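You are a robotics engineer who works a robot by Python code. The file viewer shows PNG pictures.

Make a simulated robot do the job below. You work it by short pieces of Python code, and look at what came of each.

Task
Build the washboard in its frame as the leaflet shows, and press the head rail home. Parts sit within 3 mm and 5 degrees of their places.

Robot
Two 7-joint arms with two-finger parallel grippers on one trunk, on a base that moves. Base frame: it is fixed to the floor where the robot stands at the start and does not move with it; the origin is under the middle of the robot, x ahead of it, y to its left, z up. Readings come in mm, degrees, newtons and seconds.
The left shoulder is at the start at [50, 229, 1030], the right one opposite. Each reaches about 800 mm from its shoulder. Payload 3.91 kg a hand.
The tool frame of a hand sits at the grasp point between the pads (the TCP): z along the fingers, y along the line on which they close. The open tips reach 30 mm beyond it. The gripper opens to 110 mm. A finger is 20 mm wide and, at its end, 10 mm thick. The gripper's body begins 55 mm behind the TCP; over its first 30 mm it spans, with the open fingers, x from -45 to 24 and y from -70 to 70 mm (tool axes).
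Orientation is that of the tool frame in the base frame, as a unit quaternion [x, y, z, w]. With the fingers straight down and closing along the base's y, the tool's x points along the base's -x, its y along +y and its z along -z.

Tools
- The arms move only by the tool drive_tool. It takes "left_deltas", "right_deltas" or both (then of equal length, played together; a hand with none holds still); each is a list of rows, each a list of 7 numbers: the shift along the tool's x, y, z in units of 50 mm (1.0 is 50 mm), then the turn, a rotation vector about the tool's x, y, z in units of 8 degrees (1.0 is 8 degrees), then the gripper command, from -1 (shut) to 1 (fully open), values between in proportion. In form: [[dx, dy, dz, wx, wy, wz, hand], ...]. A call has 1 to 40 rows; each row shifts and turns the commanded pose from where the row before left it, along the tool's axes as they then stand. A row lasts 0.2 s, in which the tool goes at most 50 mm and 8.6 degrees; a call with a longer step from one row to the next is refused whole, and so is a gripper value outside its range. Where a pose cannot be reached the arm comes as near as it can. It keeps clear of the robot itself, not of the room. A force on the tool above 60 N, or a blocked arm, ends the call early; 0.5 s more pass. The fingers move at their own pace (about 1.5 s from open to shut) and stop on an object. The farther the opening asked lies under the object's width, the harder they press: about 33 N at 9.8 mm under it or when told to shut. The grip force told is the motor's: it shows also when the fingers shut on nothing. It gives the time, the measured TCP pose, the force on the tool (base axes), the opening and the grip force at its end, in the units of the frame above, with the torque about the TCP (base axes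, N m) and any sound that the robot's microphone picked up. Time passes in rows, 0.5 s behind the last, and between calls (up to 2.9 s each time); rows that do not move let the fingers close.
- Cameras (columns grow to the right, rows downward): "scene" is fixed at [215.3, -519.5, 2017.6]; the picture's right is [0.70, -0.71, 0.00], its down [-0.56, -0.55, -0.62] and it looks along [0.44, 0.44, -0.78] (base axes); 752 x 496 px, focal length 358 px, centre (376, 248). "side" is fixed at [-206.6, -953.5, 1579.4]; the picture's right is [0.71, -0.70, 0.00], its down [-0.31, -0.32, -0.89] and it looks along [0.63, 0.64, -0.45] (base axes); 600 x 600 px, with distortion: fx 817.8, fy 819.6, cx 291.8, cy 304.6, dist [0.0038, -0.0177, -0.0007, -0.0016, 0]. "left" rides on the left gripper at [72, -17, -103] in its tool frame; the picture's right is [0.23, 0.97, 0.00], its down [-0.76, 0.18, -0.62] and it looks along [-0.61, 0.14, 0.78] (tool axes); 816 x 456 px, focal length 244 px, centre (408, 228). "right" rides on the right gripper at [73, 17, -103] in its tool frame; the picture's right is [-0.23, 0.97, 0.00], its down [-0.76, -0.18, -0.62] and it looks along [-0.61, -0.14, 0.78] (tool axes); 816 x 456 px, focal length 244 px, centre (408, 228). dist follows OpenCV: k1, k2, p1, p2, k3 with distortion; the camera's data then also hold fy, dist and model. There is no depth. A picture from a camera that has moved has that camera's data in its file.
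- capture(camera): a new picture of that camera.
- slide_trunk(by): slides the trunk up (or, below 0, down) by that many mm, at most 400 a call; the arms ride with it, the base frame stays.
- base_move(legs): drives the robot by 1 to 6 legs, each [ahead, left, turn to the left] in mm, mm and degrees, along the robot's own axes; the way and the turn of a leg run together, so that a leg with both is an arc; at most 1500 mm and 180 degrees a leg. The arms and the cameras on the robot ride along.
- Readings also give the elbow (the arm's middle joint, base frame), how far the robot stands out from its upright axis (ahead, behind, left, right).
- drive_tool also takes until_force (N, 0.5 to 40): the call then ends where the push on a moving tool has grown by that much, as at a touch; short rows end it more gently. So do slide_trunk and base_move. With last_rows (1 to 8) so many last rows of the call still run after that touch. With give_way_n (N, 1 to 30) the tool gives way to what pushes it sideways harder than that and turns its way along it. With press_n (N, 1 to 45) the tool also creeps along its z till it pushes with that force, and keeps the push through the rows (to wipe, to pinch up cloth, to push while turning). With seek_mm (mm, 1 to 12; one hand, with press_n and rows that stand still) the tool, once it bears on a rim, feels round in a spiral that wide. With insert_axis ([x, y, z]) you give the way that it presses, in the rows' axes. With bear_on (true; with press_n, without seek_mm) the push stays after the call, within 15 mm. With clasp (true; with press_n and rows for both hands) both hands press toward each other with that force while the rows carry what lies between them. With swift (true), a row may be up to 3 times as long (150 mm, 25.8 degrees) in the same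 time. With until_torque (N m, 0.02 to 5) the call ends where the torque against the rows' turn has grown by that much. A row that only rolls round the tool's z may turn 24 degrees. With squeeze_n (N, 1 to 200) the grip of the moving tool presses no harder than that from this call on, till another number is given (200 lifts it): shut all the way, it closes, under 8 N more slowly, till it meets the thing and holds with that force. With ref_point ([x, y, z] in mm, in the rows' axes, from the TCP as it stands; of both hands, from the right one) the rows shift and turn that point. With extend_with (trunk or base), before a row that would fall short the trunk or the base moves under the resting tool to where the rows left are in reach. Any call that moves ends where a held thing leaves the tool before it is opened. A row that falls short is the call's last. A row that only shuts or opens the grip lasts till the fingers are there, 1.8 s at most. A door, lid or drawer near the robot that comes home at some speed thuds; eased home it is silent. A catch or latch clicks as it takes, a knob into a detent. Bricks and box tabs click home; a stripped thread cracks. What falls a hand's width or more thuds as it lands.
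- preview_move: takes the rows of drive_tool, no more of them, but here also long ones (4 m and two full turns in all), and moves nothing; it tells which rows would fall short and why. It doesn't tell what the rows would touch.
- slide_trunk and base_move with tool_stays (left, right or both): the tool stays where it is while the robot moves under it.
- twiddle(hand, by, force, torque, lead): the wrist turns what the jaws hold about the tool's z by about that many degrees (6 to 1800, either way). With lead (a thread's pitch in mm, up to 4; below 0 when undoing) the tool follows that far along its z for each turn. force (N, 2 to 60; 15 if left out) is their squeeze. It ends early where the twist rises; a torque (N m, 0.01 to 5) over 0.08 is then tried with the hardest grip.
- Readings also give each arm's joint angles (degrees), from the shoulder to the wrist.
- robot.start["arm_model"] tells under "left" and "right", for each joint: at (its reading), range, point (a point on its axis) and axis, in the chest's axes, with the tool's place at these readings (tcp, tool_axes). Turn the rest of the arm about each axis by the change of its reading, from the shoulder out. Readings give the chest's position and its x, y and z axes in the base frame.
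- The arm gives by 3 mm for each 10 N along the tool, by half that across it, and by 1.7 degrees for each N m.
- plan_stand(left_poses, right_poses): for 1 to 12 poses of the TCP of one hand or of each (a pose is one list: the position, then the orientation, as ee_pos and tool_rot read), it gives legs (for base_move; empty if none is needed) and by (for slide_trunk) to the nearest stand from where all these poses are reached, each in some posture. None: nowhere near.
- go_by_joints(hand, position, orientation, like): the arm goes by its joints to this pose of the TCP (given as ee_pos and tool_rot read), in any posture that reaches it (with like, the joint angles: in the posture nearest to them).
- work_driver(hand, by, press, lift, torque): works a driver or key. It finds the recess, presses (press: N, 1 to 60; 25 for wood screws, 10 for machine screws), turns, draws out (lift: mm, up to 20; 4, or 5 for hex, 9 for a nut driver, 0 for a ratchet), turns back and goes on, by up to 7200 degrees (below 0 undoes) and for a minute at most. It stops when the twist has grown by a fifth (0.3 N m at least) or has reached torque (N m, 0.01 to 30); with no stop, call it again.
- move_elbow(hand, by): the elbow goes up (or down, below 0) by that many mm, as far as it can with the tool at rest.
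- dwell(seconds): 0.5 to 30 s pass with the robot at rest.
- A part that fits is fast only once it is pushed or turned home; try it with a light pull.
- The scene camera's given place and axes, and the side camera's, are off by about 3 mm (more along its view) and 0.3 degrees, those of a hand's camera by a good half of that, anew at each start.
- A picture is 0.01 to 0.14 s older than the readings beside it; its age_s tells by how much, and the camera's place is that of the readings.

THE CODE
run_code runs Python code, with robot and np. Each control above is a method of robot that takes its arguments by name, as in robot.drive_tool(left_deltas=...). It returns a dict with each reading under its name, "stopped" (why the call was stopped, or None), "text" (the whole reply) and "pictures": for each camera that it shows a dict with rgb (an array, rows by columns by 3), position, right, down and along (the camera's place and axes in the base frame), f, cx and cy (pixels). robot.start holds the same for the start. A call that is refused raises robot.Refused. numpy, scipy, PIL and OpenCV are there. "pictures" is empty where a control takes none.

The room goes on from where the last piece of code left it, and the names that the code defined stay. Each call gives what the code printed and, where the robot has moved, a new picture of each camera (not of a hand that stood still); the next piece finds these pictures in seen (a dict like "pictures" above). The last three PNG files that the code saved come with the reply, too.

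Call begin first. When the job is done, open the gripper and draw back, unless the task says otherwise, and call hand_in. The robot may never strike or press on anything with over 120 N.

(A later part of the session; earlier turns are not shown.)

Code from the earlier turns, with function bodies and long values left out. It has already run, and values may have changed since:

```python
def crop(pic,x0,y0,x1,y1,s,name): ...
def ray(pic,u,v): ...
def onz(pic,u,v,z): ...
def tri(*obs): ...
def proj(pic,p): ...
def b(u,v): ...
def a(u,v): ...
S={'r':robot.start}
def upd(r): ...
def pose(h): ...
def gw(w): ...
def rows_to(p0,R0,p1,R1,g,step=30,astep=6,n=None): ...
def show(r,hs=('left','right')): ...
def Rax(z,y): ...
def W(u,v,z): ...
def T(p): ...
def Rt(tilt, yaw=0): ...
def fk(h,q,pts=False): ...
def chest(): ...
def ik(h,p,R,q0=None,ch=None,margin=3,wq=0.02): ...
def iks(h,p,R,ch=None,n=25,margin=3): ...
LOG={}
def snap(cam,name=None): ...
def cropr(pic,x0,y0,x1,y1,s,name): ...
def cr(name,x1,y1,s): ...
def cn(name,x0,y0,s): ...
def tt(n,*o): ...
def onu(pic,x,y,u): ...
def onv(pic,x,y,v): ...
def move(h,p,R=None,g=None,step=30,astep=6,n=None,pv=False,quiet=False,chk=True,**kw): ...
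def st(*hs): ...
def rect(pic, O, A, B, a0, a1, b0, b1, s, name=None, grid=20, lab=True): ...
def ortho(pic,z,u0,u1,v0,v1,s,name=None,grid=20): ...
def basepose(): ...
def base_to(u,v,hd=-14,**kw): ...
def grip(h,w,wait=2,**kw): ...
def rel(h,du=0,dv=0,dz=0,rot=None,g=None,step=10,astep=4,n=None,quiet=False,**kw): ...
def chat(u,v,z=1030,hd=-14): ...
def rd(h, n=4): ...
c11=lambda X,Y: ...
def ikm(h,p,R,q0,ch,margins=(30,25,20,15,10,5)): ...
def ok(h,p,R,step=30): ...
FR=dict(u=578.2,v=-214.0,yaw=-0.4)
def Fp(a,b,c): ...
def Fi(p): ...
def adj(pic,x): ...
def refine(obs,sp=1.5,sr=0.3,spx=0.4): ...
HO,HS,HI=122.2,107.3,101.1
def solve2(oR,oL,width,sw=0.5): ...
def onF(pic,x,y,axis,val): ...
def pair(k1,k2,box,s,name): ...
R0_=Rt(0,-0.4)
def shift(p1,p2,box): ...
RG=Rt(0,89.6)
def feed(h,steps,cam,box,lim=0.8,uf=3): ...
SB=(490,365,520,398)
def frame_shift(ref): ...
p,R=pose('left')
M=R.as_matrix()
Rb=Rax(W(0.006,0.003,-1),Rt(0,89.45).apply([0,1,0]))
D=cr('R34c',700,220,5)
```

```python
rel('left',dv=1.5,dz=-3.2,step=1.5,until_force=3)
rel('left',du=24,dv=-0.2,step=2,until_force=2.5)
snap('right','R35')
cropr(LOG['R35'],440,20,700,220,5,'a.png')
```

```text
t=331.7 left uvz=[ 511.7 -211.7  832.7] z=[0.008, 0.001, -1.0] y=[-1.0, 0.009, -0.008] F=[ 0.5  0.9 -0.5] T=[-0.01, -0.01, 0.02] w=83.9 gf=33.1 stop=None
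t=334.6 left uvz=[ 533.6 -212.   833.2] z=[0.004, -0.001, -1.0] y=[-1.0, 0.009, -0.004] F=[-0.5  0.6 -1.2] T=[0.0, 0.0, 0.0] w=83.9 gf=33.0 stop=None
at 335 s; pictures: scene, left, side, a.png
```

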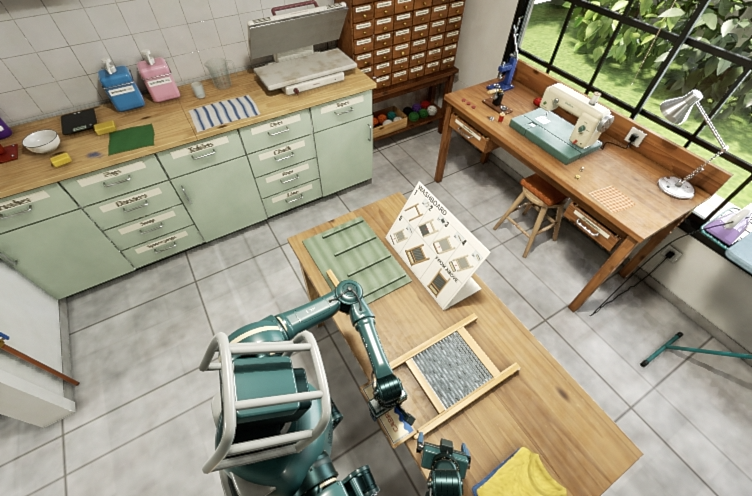

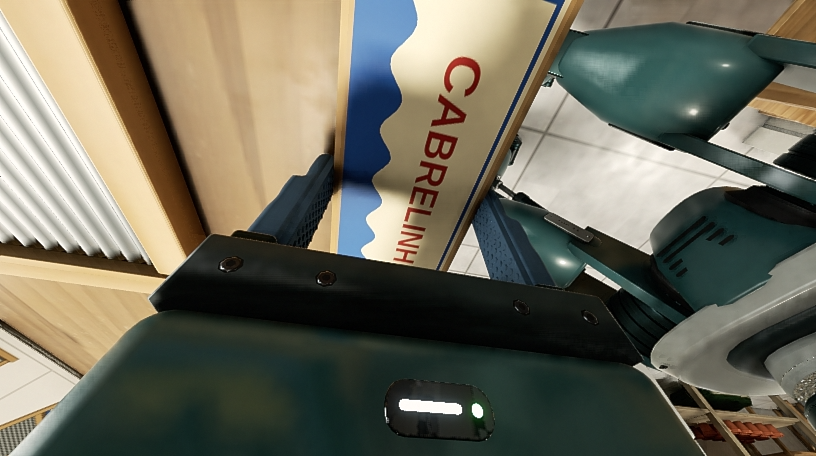

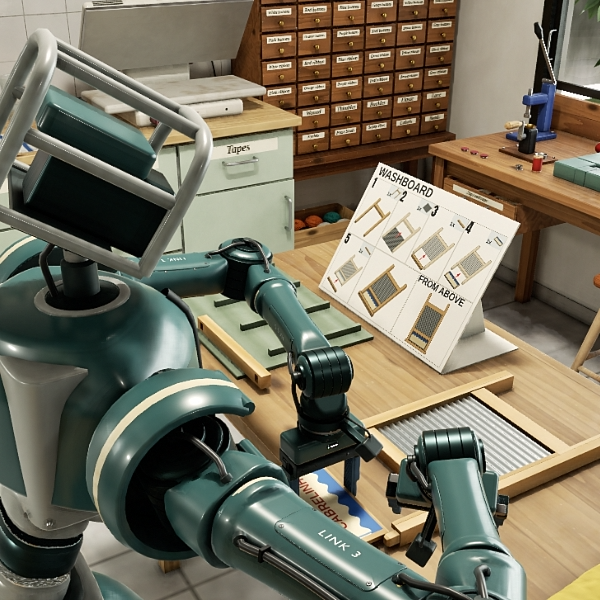

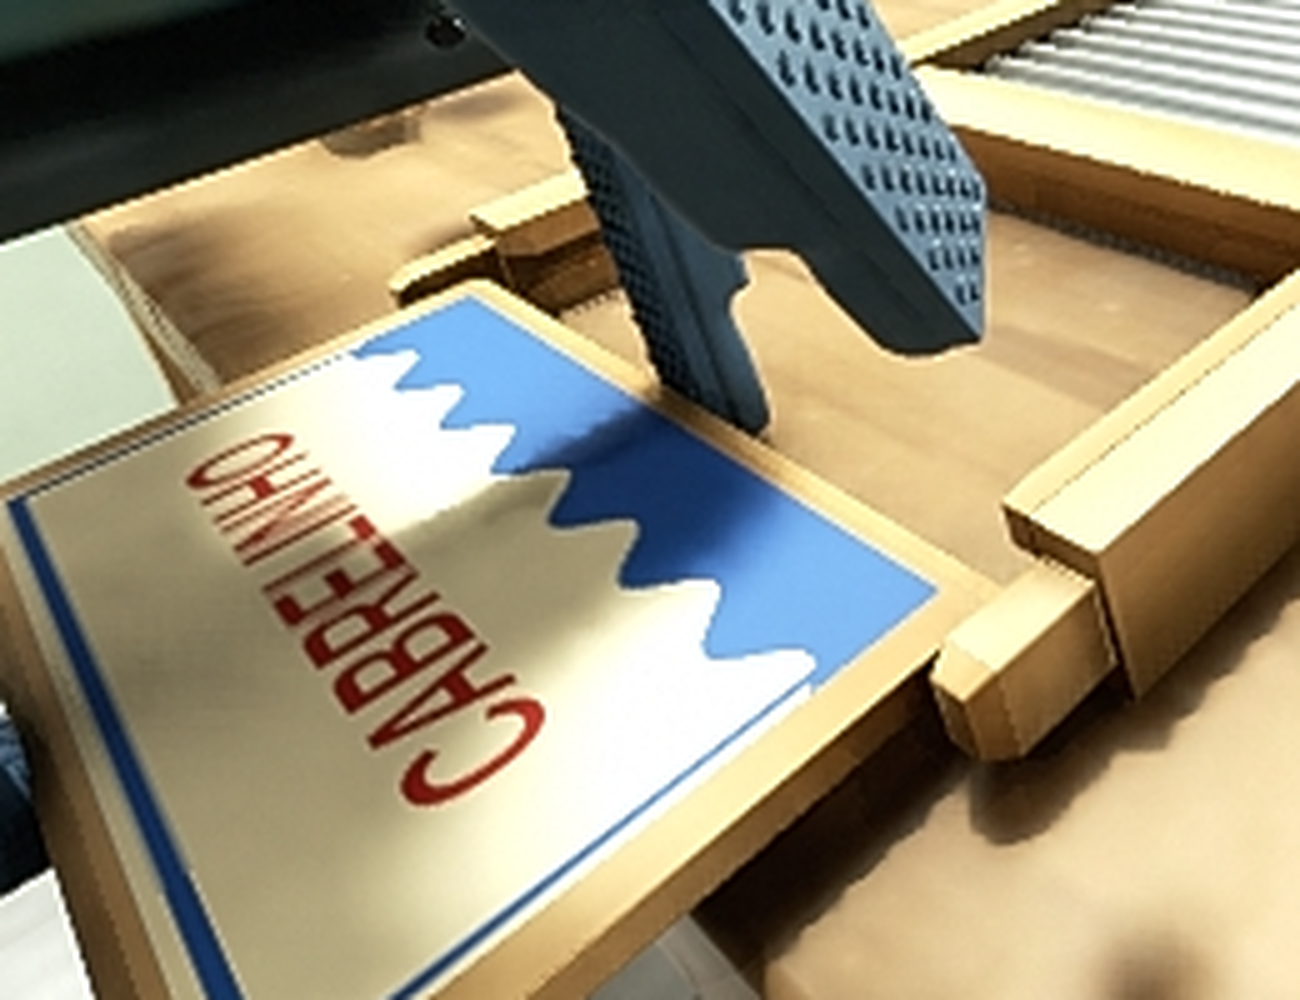

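```python
okk=feed('left',[4,4,4,6,12,20,19],'side',SB,lim=0.6)
snap('right','R36')
cropr(LOG['R36'],380,20,700,240,4,'a.png')
```

```text
[ 538.7 -212.8  833.1] F [ 0.   0.2 -0.3] T [0.01, 0.03, 0.03] (0.0, 0.0, 1.0) None
[ 542.6 -212.4  832.8] F [-0.3  0.   0. ] T [-0.03, 0.02, 0.03] (0.0, 0.0, 1.0) None
[ 546.9 -213.2  833.9] F [ 0.3 -0.3 -0.9] T [0.01, 0.01, 0.01] (0.0, 0.0, 1.0) None
[ 552.  -211.6  832.8] F [-1.  -1.  -0.8] T [0.03, -0.01, 0.03] (0.0, 0.0, 1.0) None
[ 564.4 -211.5  833.5] F [ 0.3  1.1 -0.8] T [0.06, -0.0, 0.04] (0.0, 0.0, 1.0) None
[ 585.9 -211.2  834.2] F [-0.3  0.8 -1.1] T [0.11, -0.01, -0.02] (0.0, 0.0, 1.0) None
[ 605.  -212.6  833.4] F [-0.2  0.7 -0.3] T [0.01, 0.0, -0.01] (0.0, 0.0, 1.0) None
at 344 s; pictures: scene, left, side, a.png
```

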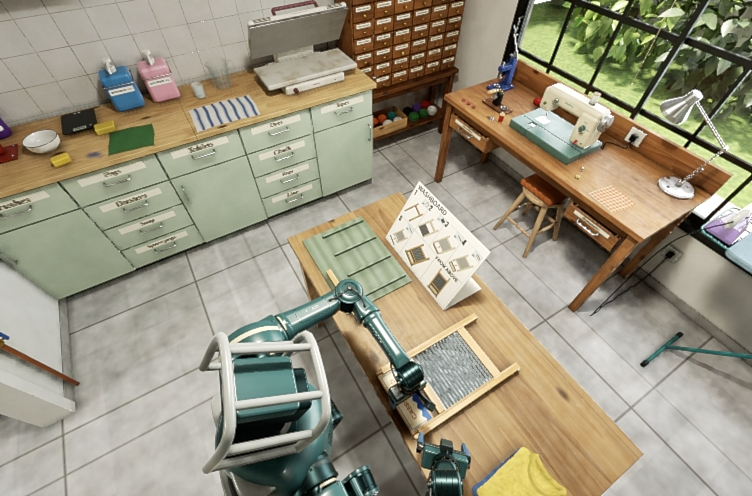

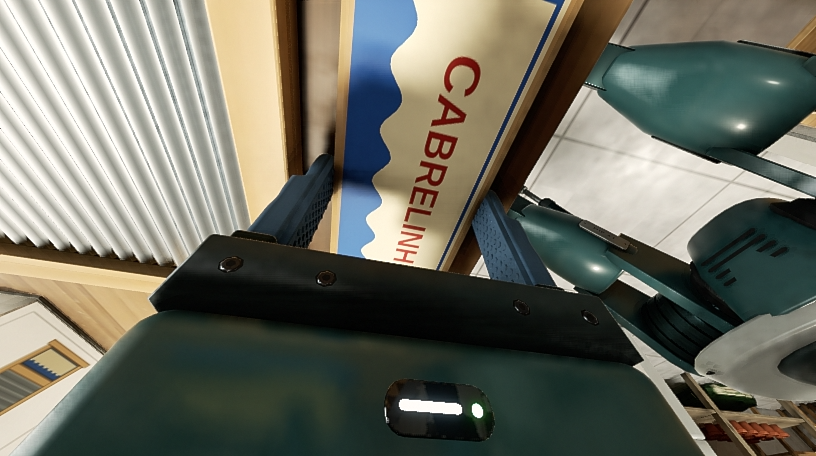

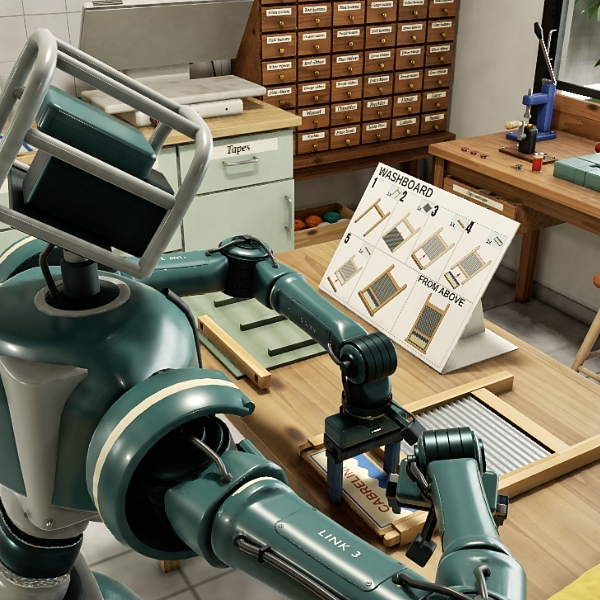

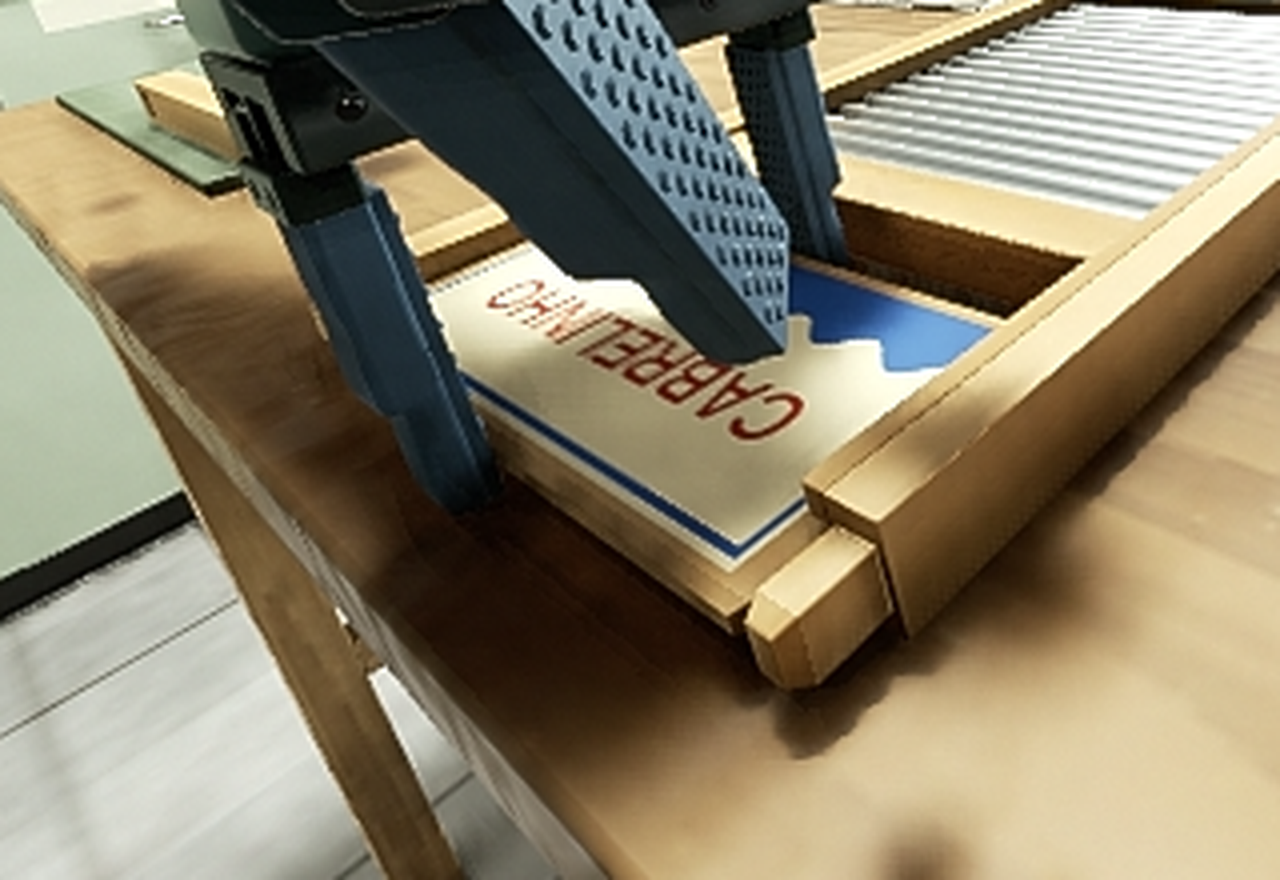

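```python
grip('left',93)
rel('left',dz=70,step=12)
move('left',W(612,150,950),RG,g=gw(60))
move('right',W(570,-300,910),Rt(10,10))
move('right',W(543,-213.7,885),Rt(0,-0.5))
snap('right','R37')
ortho(LOG['R37'],815,520,710,-350,-80,5,'a.png',grid=10)
```

```text
t=345.4 left uvz=[ 604.9 -212.7  833.5] z=[0.007, 0.002, -1.0] y=[-1.0, 0.007, -0.007] F=[-0.3  0.  -0.5] T=[-0.02, 0.0, 0.01] w=92.8 gf=0.1 stop=None
t=347.0 left uvz=[ 605.5 -212.8  904. ] z=[0.007, 0.002, -1.0] y=[-1.0, 0.007, -0.007] F=[-0.2  0.5  0.9] T=[0.01, 0.01, -0.01] w=92.8 gf=0.0 stop=None
t=350.1 left uvz=[611.3 150.9 950.6] z=[0.002, 0.003, -1.0] y=[-1.0, 0.007, -0.002] F=[0.4 0.6 0. ] T=[0.04, 0.02, -0.03] w=60.0 gf=0.0 stop=None
t=352.1 right uvz=[ 570.2 -298.5  910.9] z=[0.17, 0.026, -0.985] y=[-0.173, 0.985, -0.004] F=[-0.7 -0.3 -0.8] T=[-0.02, -0.05, -0.01] w=110.2 gf=0.1 stop=None
t=353.3 right uvz=[ 540.8 -214.2  885.4] z=[0.0, 0.0, -1.0] y=[0.004, 1.0, 0.0] F=[-0.3  0.2  0.4] T=[-0.05, -0.02, 0.0] w=110.2 gf=0.1 stop=None
at 353 s; pictures: scene, right, left, side, a.png
```

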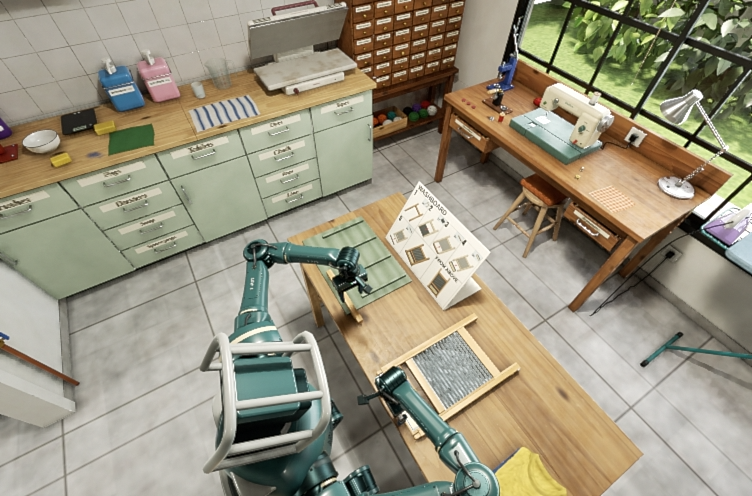

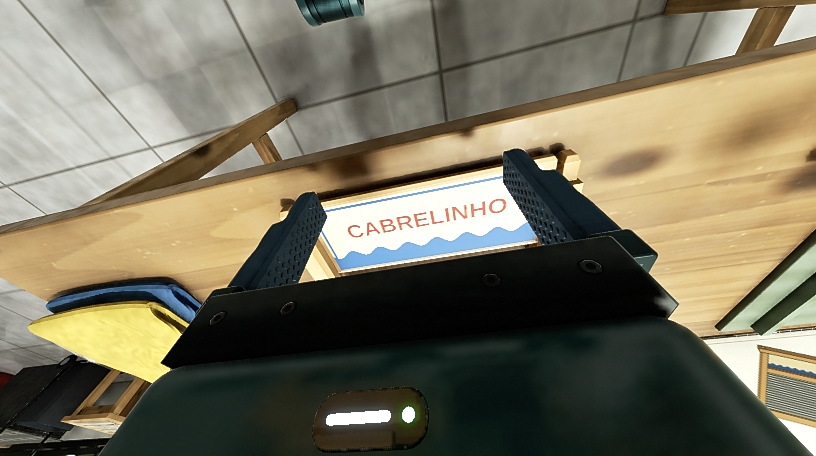

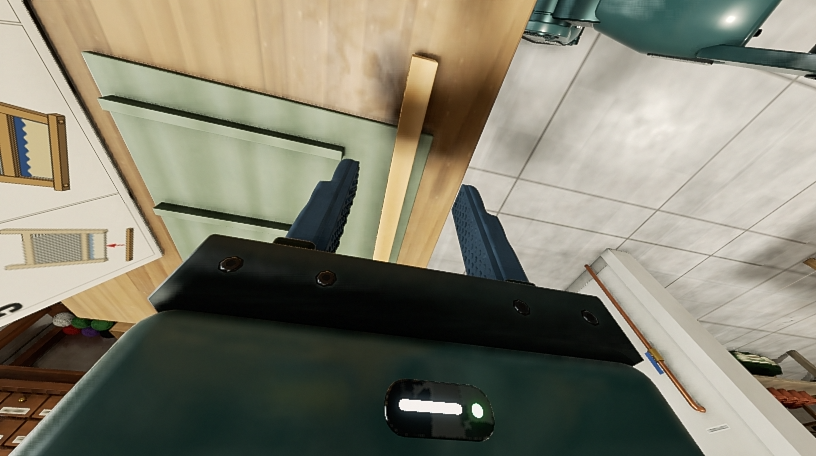

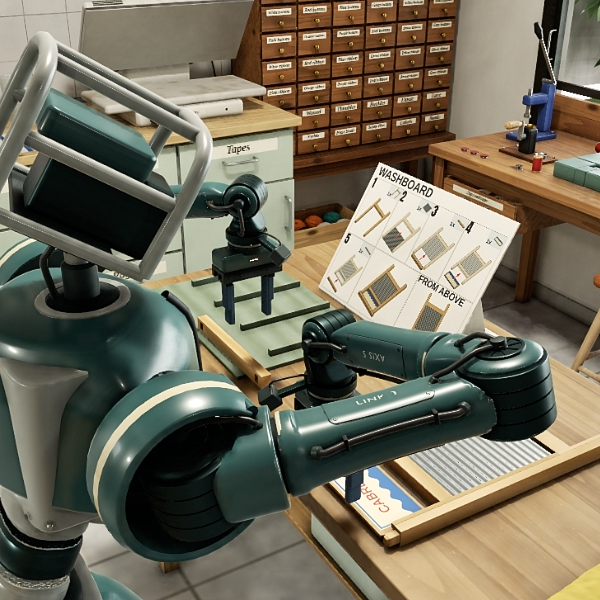

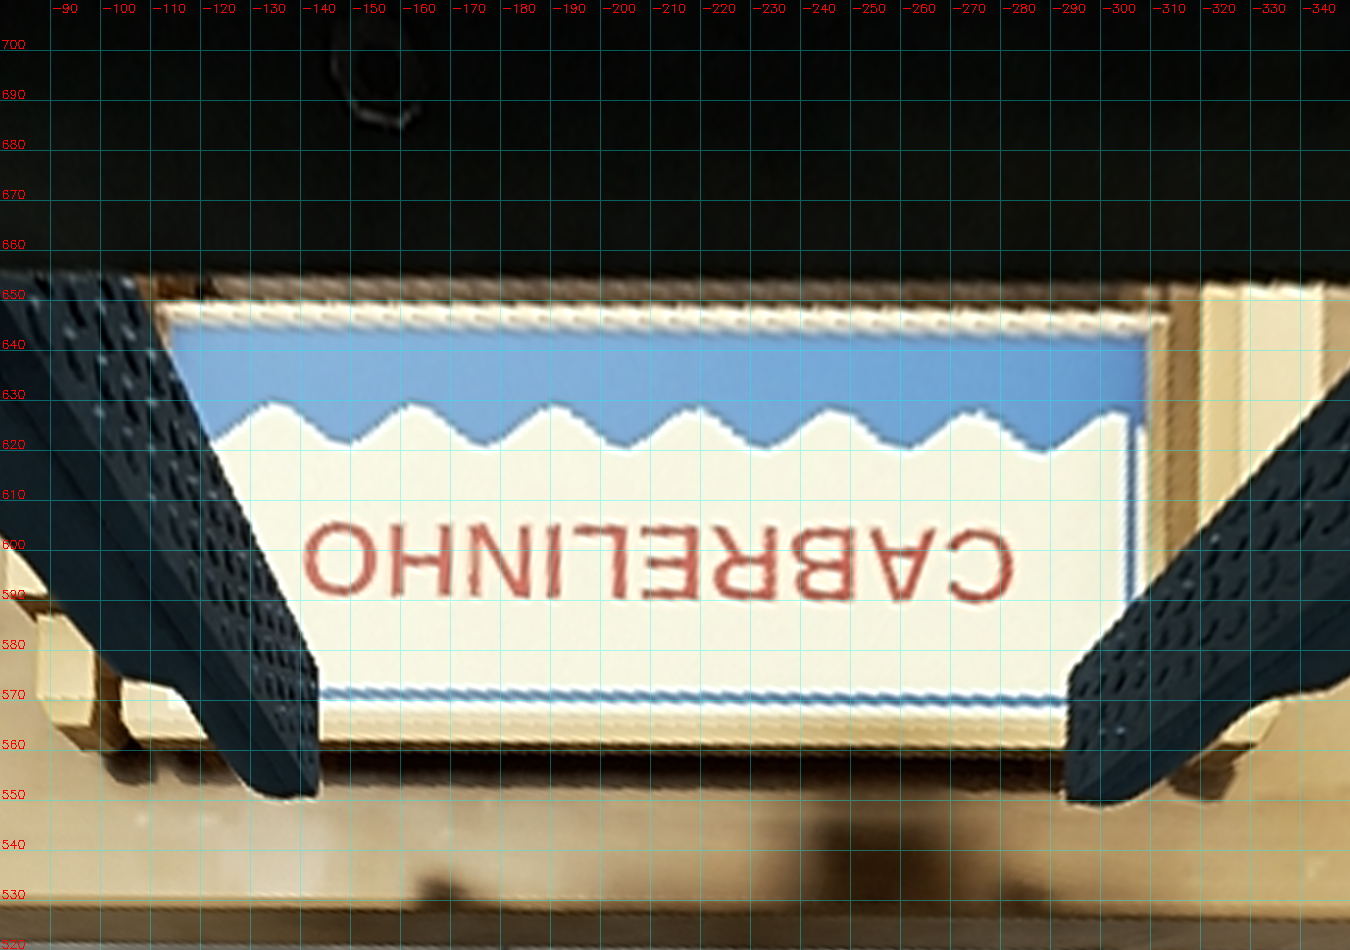

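```python
move('right',W(542,-213.7,835.5),Rt(0,-0.5),step=8,until_force=4)
if not S['r']['stopped']:
    ref=snap('side')
    for d in[16,7,2,1.5,1.5,1.5,1.5,1.5,1.5]:
        r=rel('right',du=d,dv=-d*0.009,step=max(1,d/6),quiet=True,until_force=5)
        r=upd(robot.dwell(seconds=0.6));s_=shift(ref,snap('side'),(552,440,588,470))
        print(T(pose('right')[0]),T(r['right_force']),s_)
        if (abs(s_[0])>0.3 and s_[2]>.95) or T(r['right_force'])[0]<-3.5:break
snap('right','R38')
```

```text
t=355.6 right uvz=[ 544.4 -213.4  834.5] z=[0.0, 0.0, -1.0] y=[0.012, 1.0, 0.0] F=[-0.5  0.3  0. ] T=[-0.03, 0.01, -0.03] w=110.2 gf=0.0 stop=None
[ 560.9 -213.6  835.2] [-0.1  0.2  0.1] (0.0, 0.0, 1.0)
[ 568.  -214.6  834.7] [-0.9 -0.5  0. ] (0.0, 0.0, 1.0)
[ 568.9 -214.1  836. ] [ 0.7  0.1 -0.7] (0.0, 0.0, 1.0)
[ 570.7 -214.9  835.3] [-0.9 -0.2 -0.2] (0.0, 0.0, 1.0)
[ 573.  -214.4  833.6] [-1.  -0.2 -0.2] (0.0, 0.0, 1.0)
[ 573.1 -214.2  834.3] [-2.8 -0.1  0.5] (0.0, 0.0, 1.0)
[ 574.2 -214.3  834.9] [-3.6  0.9 -0.3] (0.625, -0.25, 1.0)
at 367 s; pictures: scene, right, side
```

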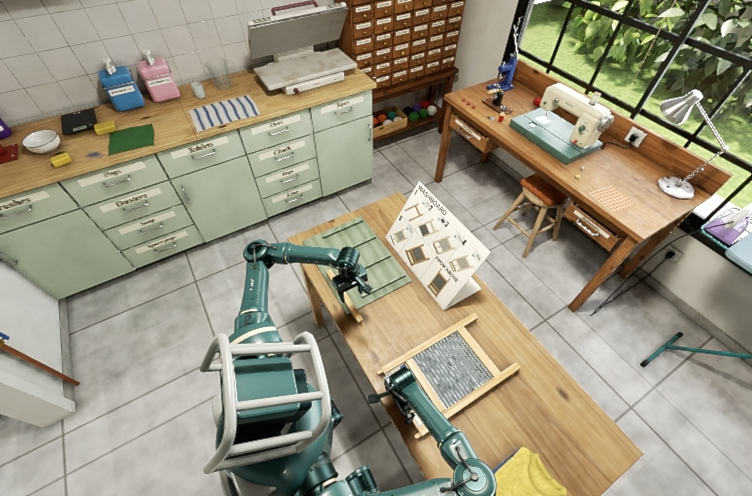

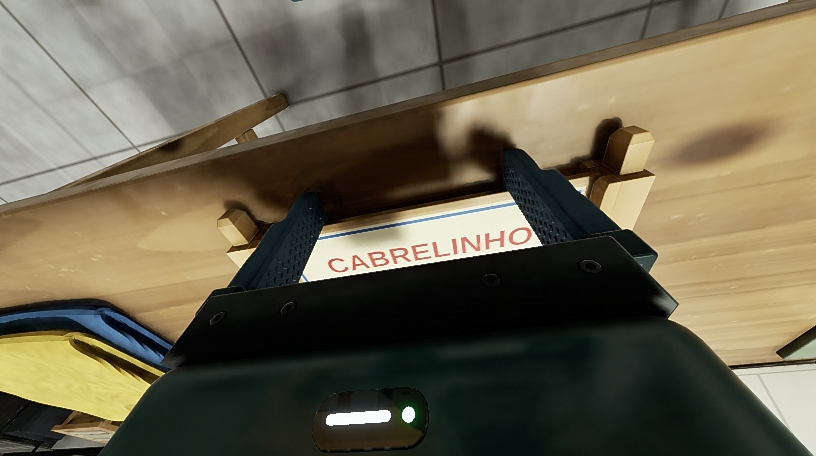

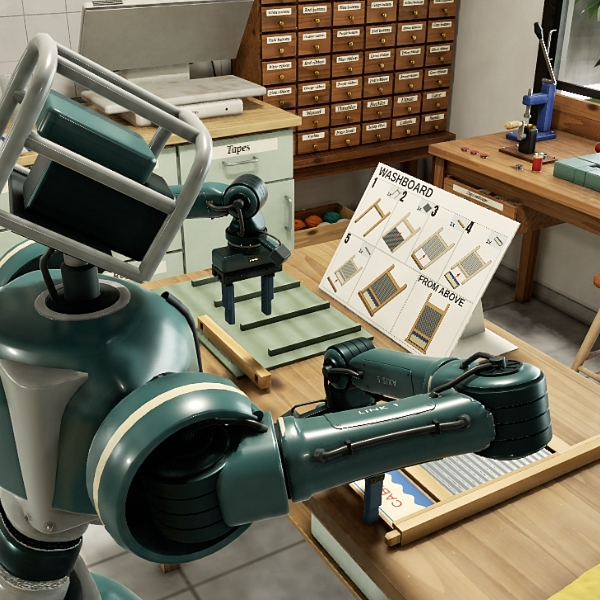

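```python
rel('right',du=-10,step=10,quiet=True)
rel('right',dz=65,step=20,quiet=True)
move('right',W(625,-214.5,905),R0_,quiet=True)
snap('right','R39')
ortho(LOG['R39'],824,550,740,-350,-80,5,'b.png',grid=10)
move('right',W(590,-370,905),Rt(25,20),quiet=True)
move('right',W(590,-400,895),Rt(35,45))
move('left',W(612,150,890),RG,g=gw(50))
snap('left','L39')
ortho(LOG['L39'],834.5,580,650,70,260,7,'a.png',grid=10)
```

```text
t=373.0 right uvz=[ 589.1 -399.4  894.9] z=[0.404, 0.403, -0.821] y=[-0.706, 0.709, 0.001] F=[-0.  -0.6 -0.4] T=[0.02, -0.03, -0.02] w=110.2 gf=0.0 stop=None
t=374.1 left uvz=[612.8 151.  890.1] z=[-0.0, 0.003, -1.0] y=[-1.0, 0.005, 0.0] F=[-0.2  0.8  0.6] T=[-0.04, 0.0, 0.02] w=50.3 gf=0.0 stop=None
at 374 s; pictures: scene, right, left, side, b.png, a.png
```

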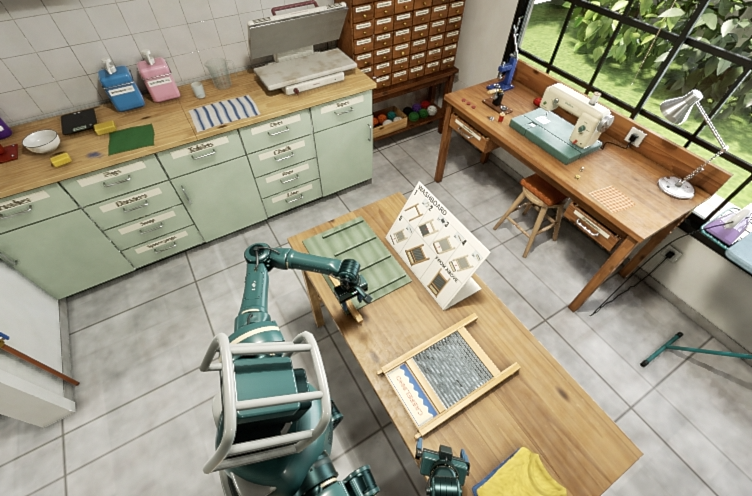

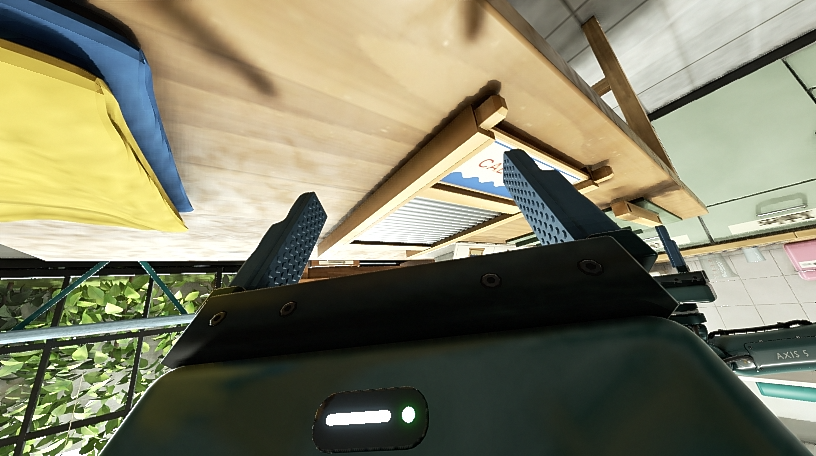

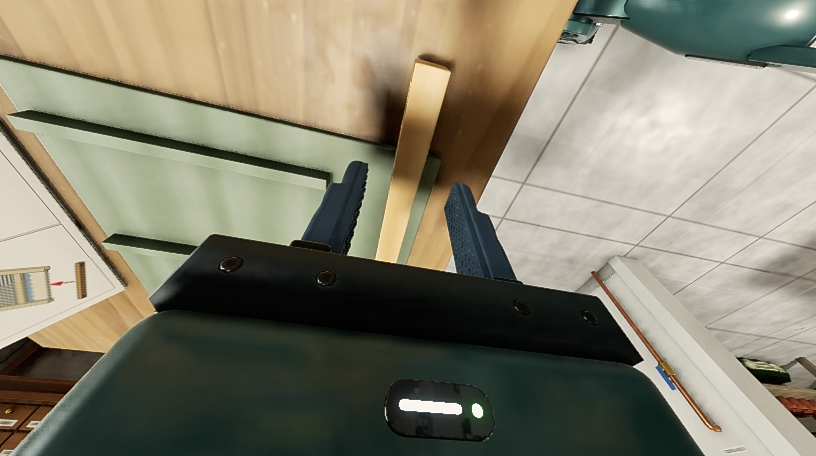

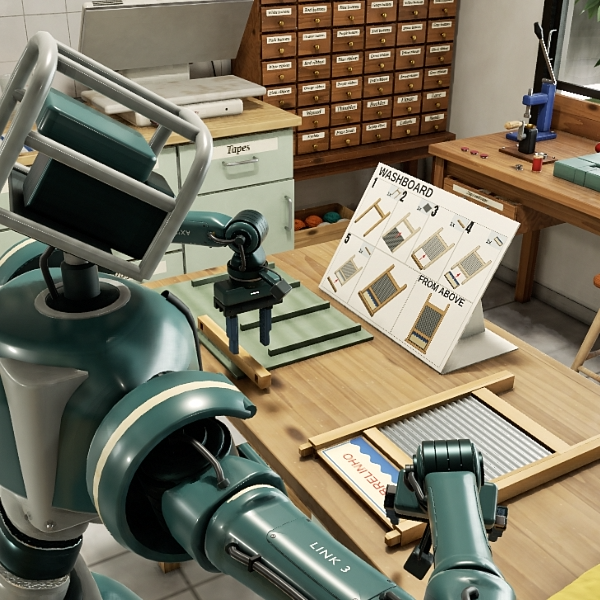

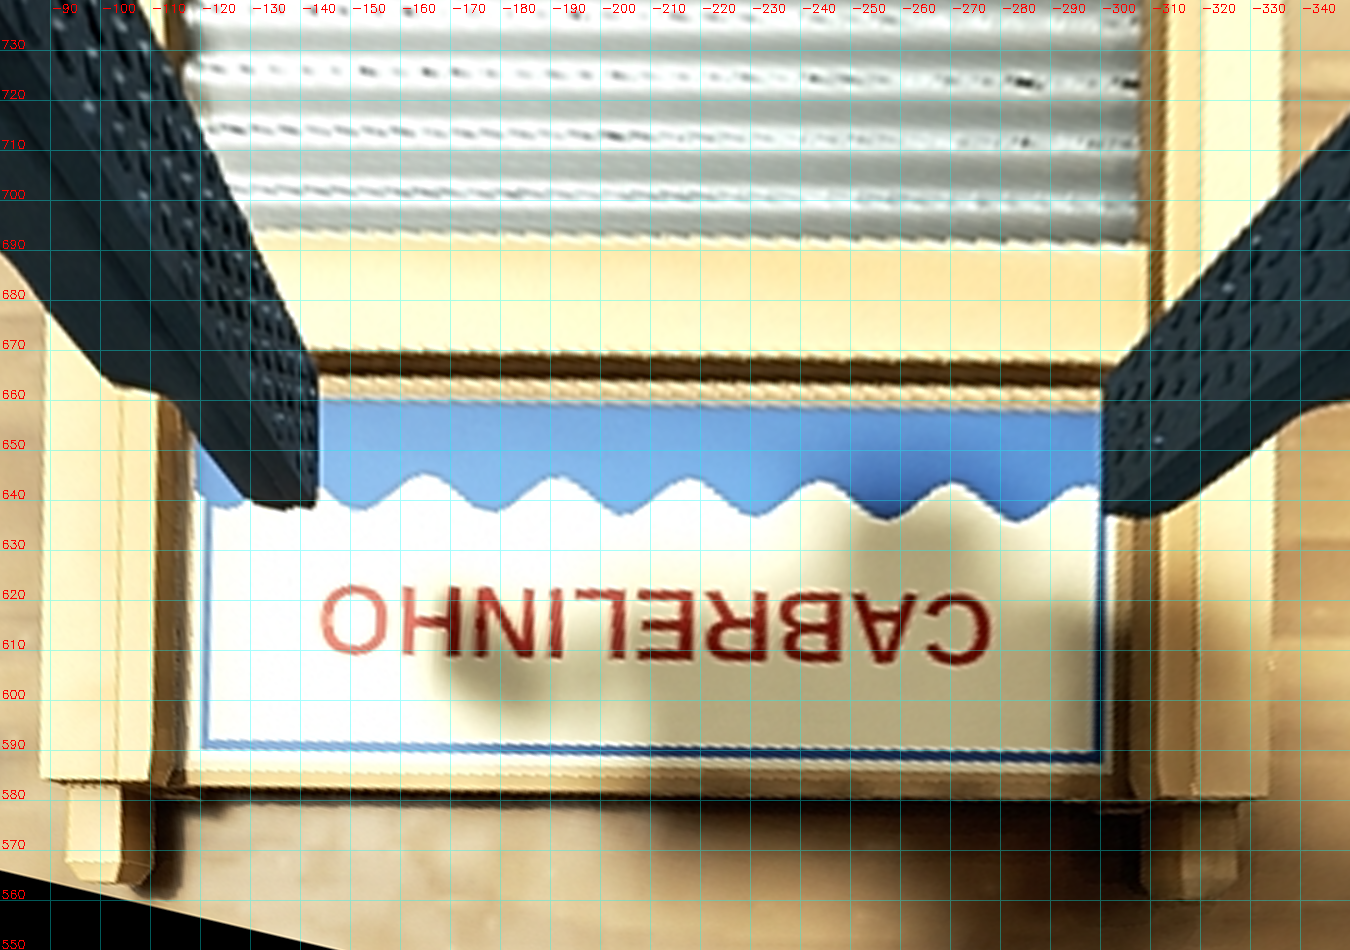

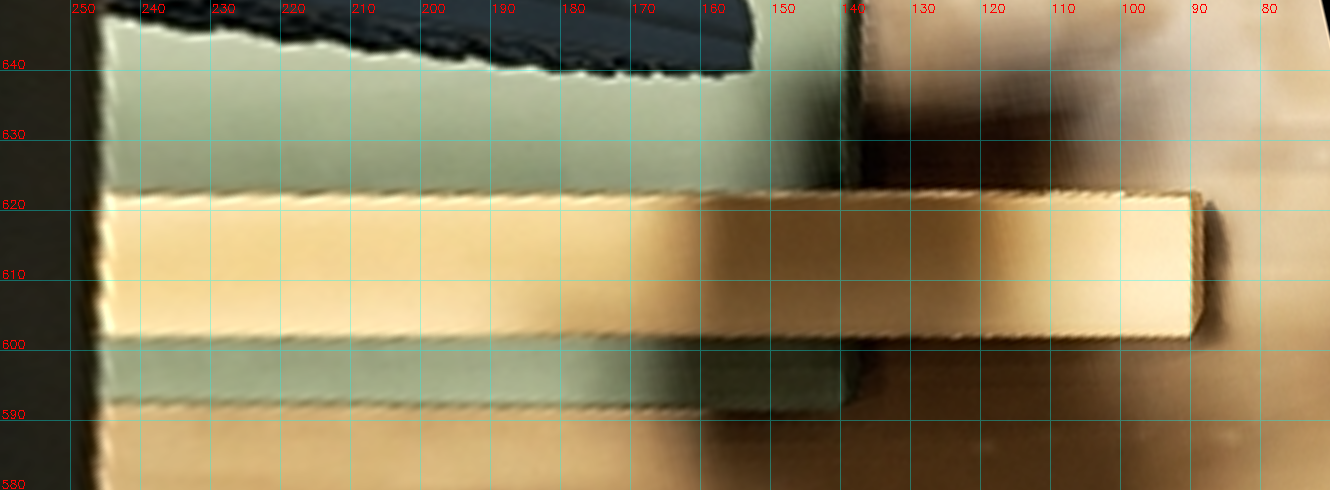

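```python
FR.update(u=581.3,v=-213.5,yaw=-0.6)
move('left',W(612,221,880),Rt(0,89.9),step=20)
snap('left','L40')
ortho(LOG['L40'],834.5,580,650,120,310,7,'a.png',grid=10)
im=ortho(LOG['L40'],834.5,580,650,170,200,4)
prof=im.mean(1); wood=(prof[:,0]-prof[:,2]>45)&(prof[:,0]>120)
uu=650-(np.arange(len(wood))+.5)/4;print(uu[wood].min(),uu[wood].max())
```

```text
t=375.3 left uvz=[611.6 221.7 880.8] z=[0.001, 0.004, -1.0] y=[-1.0, 0.007, -0.001] F=[ 0.7 -0.1  0.4] T=[0.01, -0.01, -0.01] w=50.3 gf=0.0 stop=None
601.125 621.125
at 375 s; pictures: scene, left, side, a.png
```

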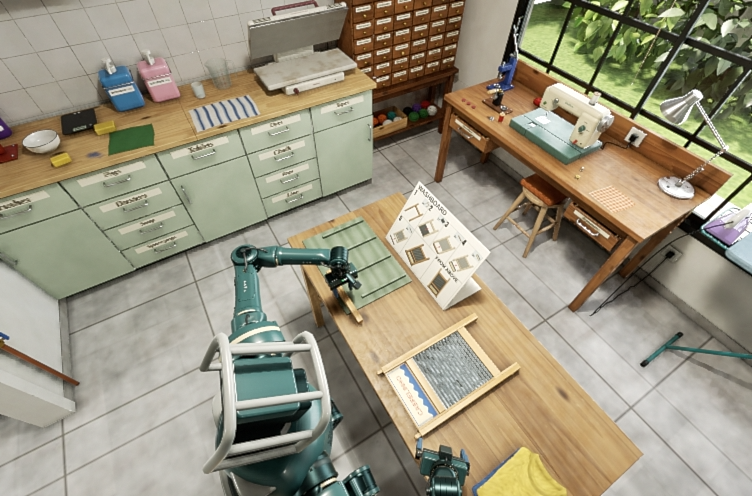

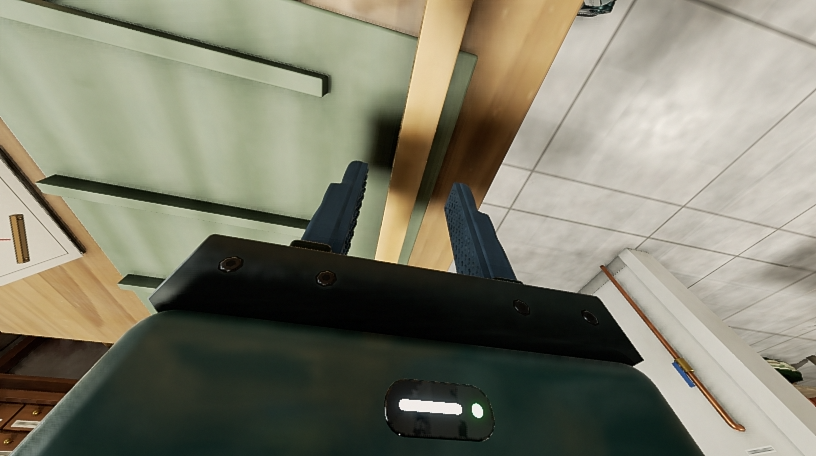

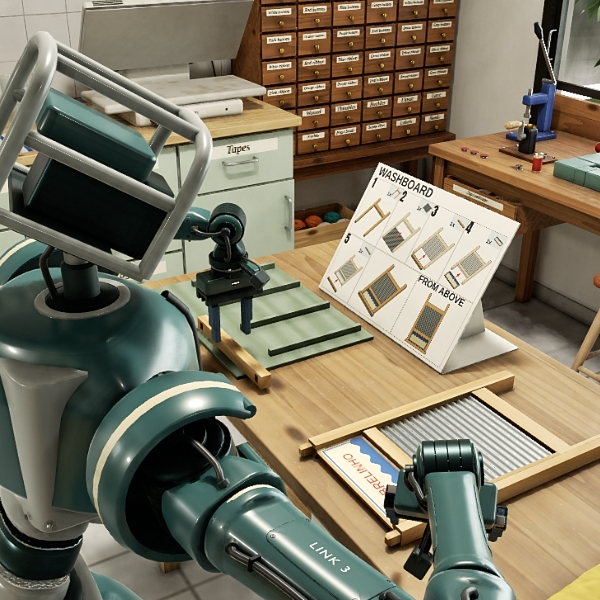

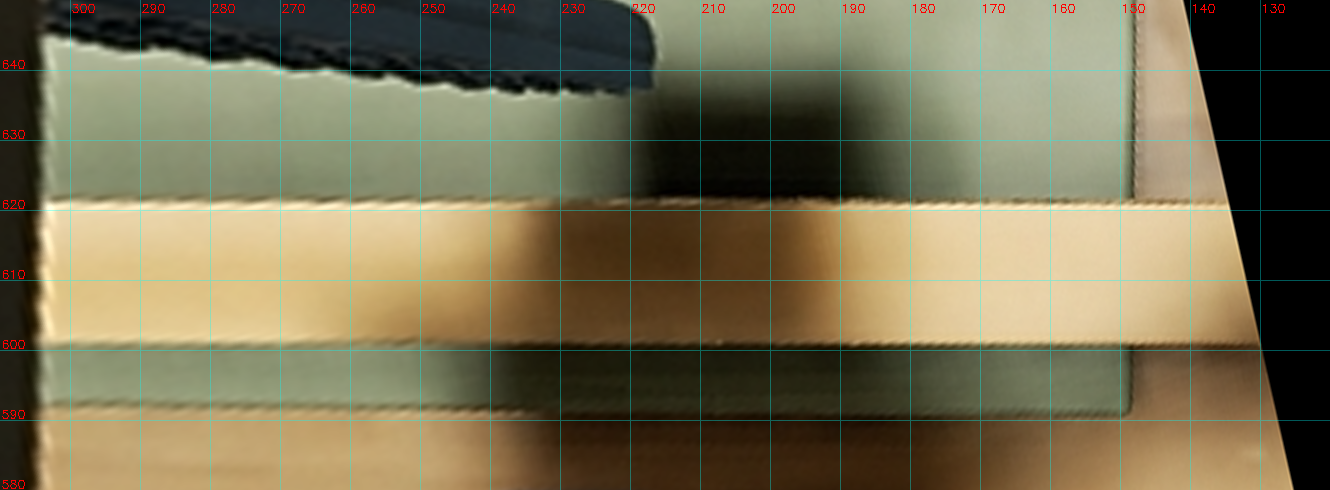

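```python
move('left',W(611.3,221,848),Rt(0,89.9),step=8,until_force=5)
grip('left',0)
pg_head=pose('left')
rel('left',dz=40,step=10)
rel('right',dz=12,du=8,step=15)
RK=Rt(0,89.4)
move('left',W(520,0,888),RK)
move('left',W(500,-213,880),RK,step=20)
move('left',W(505,-213,850),RK,step=10)
move('left',W(545,-213,848),RK,step=8,until_force=3)
rel('left',dz=-12,step=1,until_force=2.5)
snap('right','R40')
cropr(LOG['R40'],440,20,700,220,5,'a.png')
```

```text
t=377.1 left uvz=[611.4 219.6 845.4] z=[-0.002, -0.003, -1.0] y=[-1.0, -0.003, 0.002] F=[-1.1  0.8  0.6] T=[-0.0, 0.02, -0.02] w=50.3 gf=0.1 stop=None
t=378.5 left uvz=[611.4 219.6 845.3] z=[-0.002, -0.003, -1.0] y=[-1.0, -0.003, 0.002] F=[ 0.9 -0.3 -0.2] T=[0.02, 0.01, 0.02] w=18.9 gf=32.7 stop=None
t=379.7 left uvz=[611.8 221.3 887.2] z=[-0.002, -0.003, -1.0] y=[-1.0, -0.003, 0.002] F=[ 0.6  0.4 -0.8] T=[-0.01, 0.02, 0.02] w=18.9 gf=33.3 stop=None
t=380.3 right uvz=[ 598.8 -399.3  906.3] z=[0.405, 0.401, -0.822] y=[-0.704, 0.71, -0.0] F=[-0.5  0.8  0.3] T=[0.01, 0.02, 0.02] w=110.2 gf=0.0 stop=None
t=382.4 left uvz=[518.2  -2.8 887.8] z=[0.004, -0.001, -1.0] y=[-1.0, 0.014, -0.004] F=[-0.4 -0.3 -1.3] T=[-0.01, 0.02, 0.01] w=18.9 gf=32.7 stop=None
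t=385.0 left uvz=[ 500.9 -212.2  879.4] z=[-0.002, -0.006, -1.0] y=[-1.0, 0.004, 0.002] F=[ 0.3  0.3 -1. ] T=[-0.02, 0.04, 0.02] w=18.9 gf=33.2 stop=None
t=386.1 left uvz=[ 505.5 -211.6  851.6] z=[0.008, 0.007, -1.0] y=[-1.0, 0.017, -0.008] F=[-0.4 -0.4 -0.3] T=[0.0, 0.03, -0.01] w=18.9 gf=33.4 stop=None
t=388.3 left uvz=[ 545.9 -212.4  848.1] z=[-0.006, 0.002, -1.0] y=[-1.0, 0.009, 0.006] F=[-1.  -0.  -1.7] T=[-0.01, -0.01, 0.0] w=18.9 gf=32.7 stop=None
t=391.2 left uvz=[ 545.6 -213.1  837.9] z=[-0.005, -0.003, -1.0] y=[-1.0, 0.009, 0.005] F=[ 0.4 -0.   0. ] T=[-0.04, -0.01, 0.02] w=18.9 gf=32.6 stop=stopped in row 12 (left hand): the force on the tool changed by as much as was asked; the commanded pose now lies on the row's line, as far along as the tool got
at 391 s; pictures: scene, right, left, side, a.png
```

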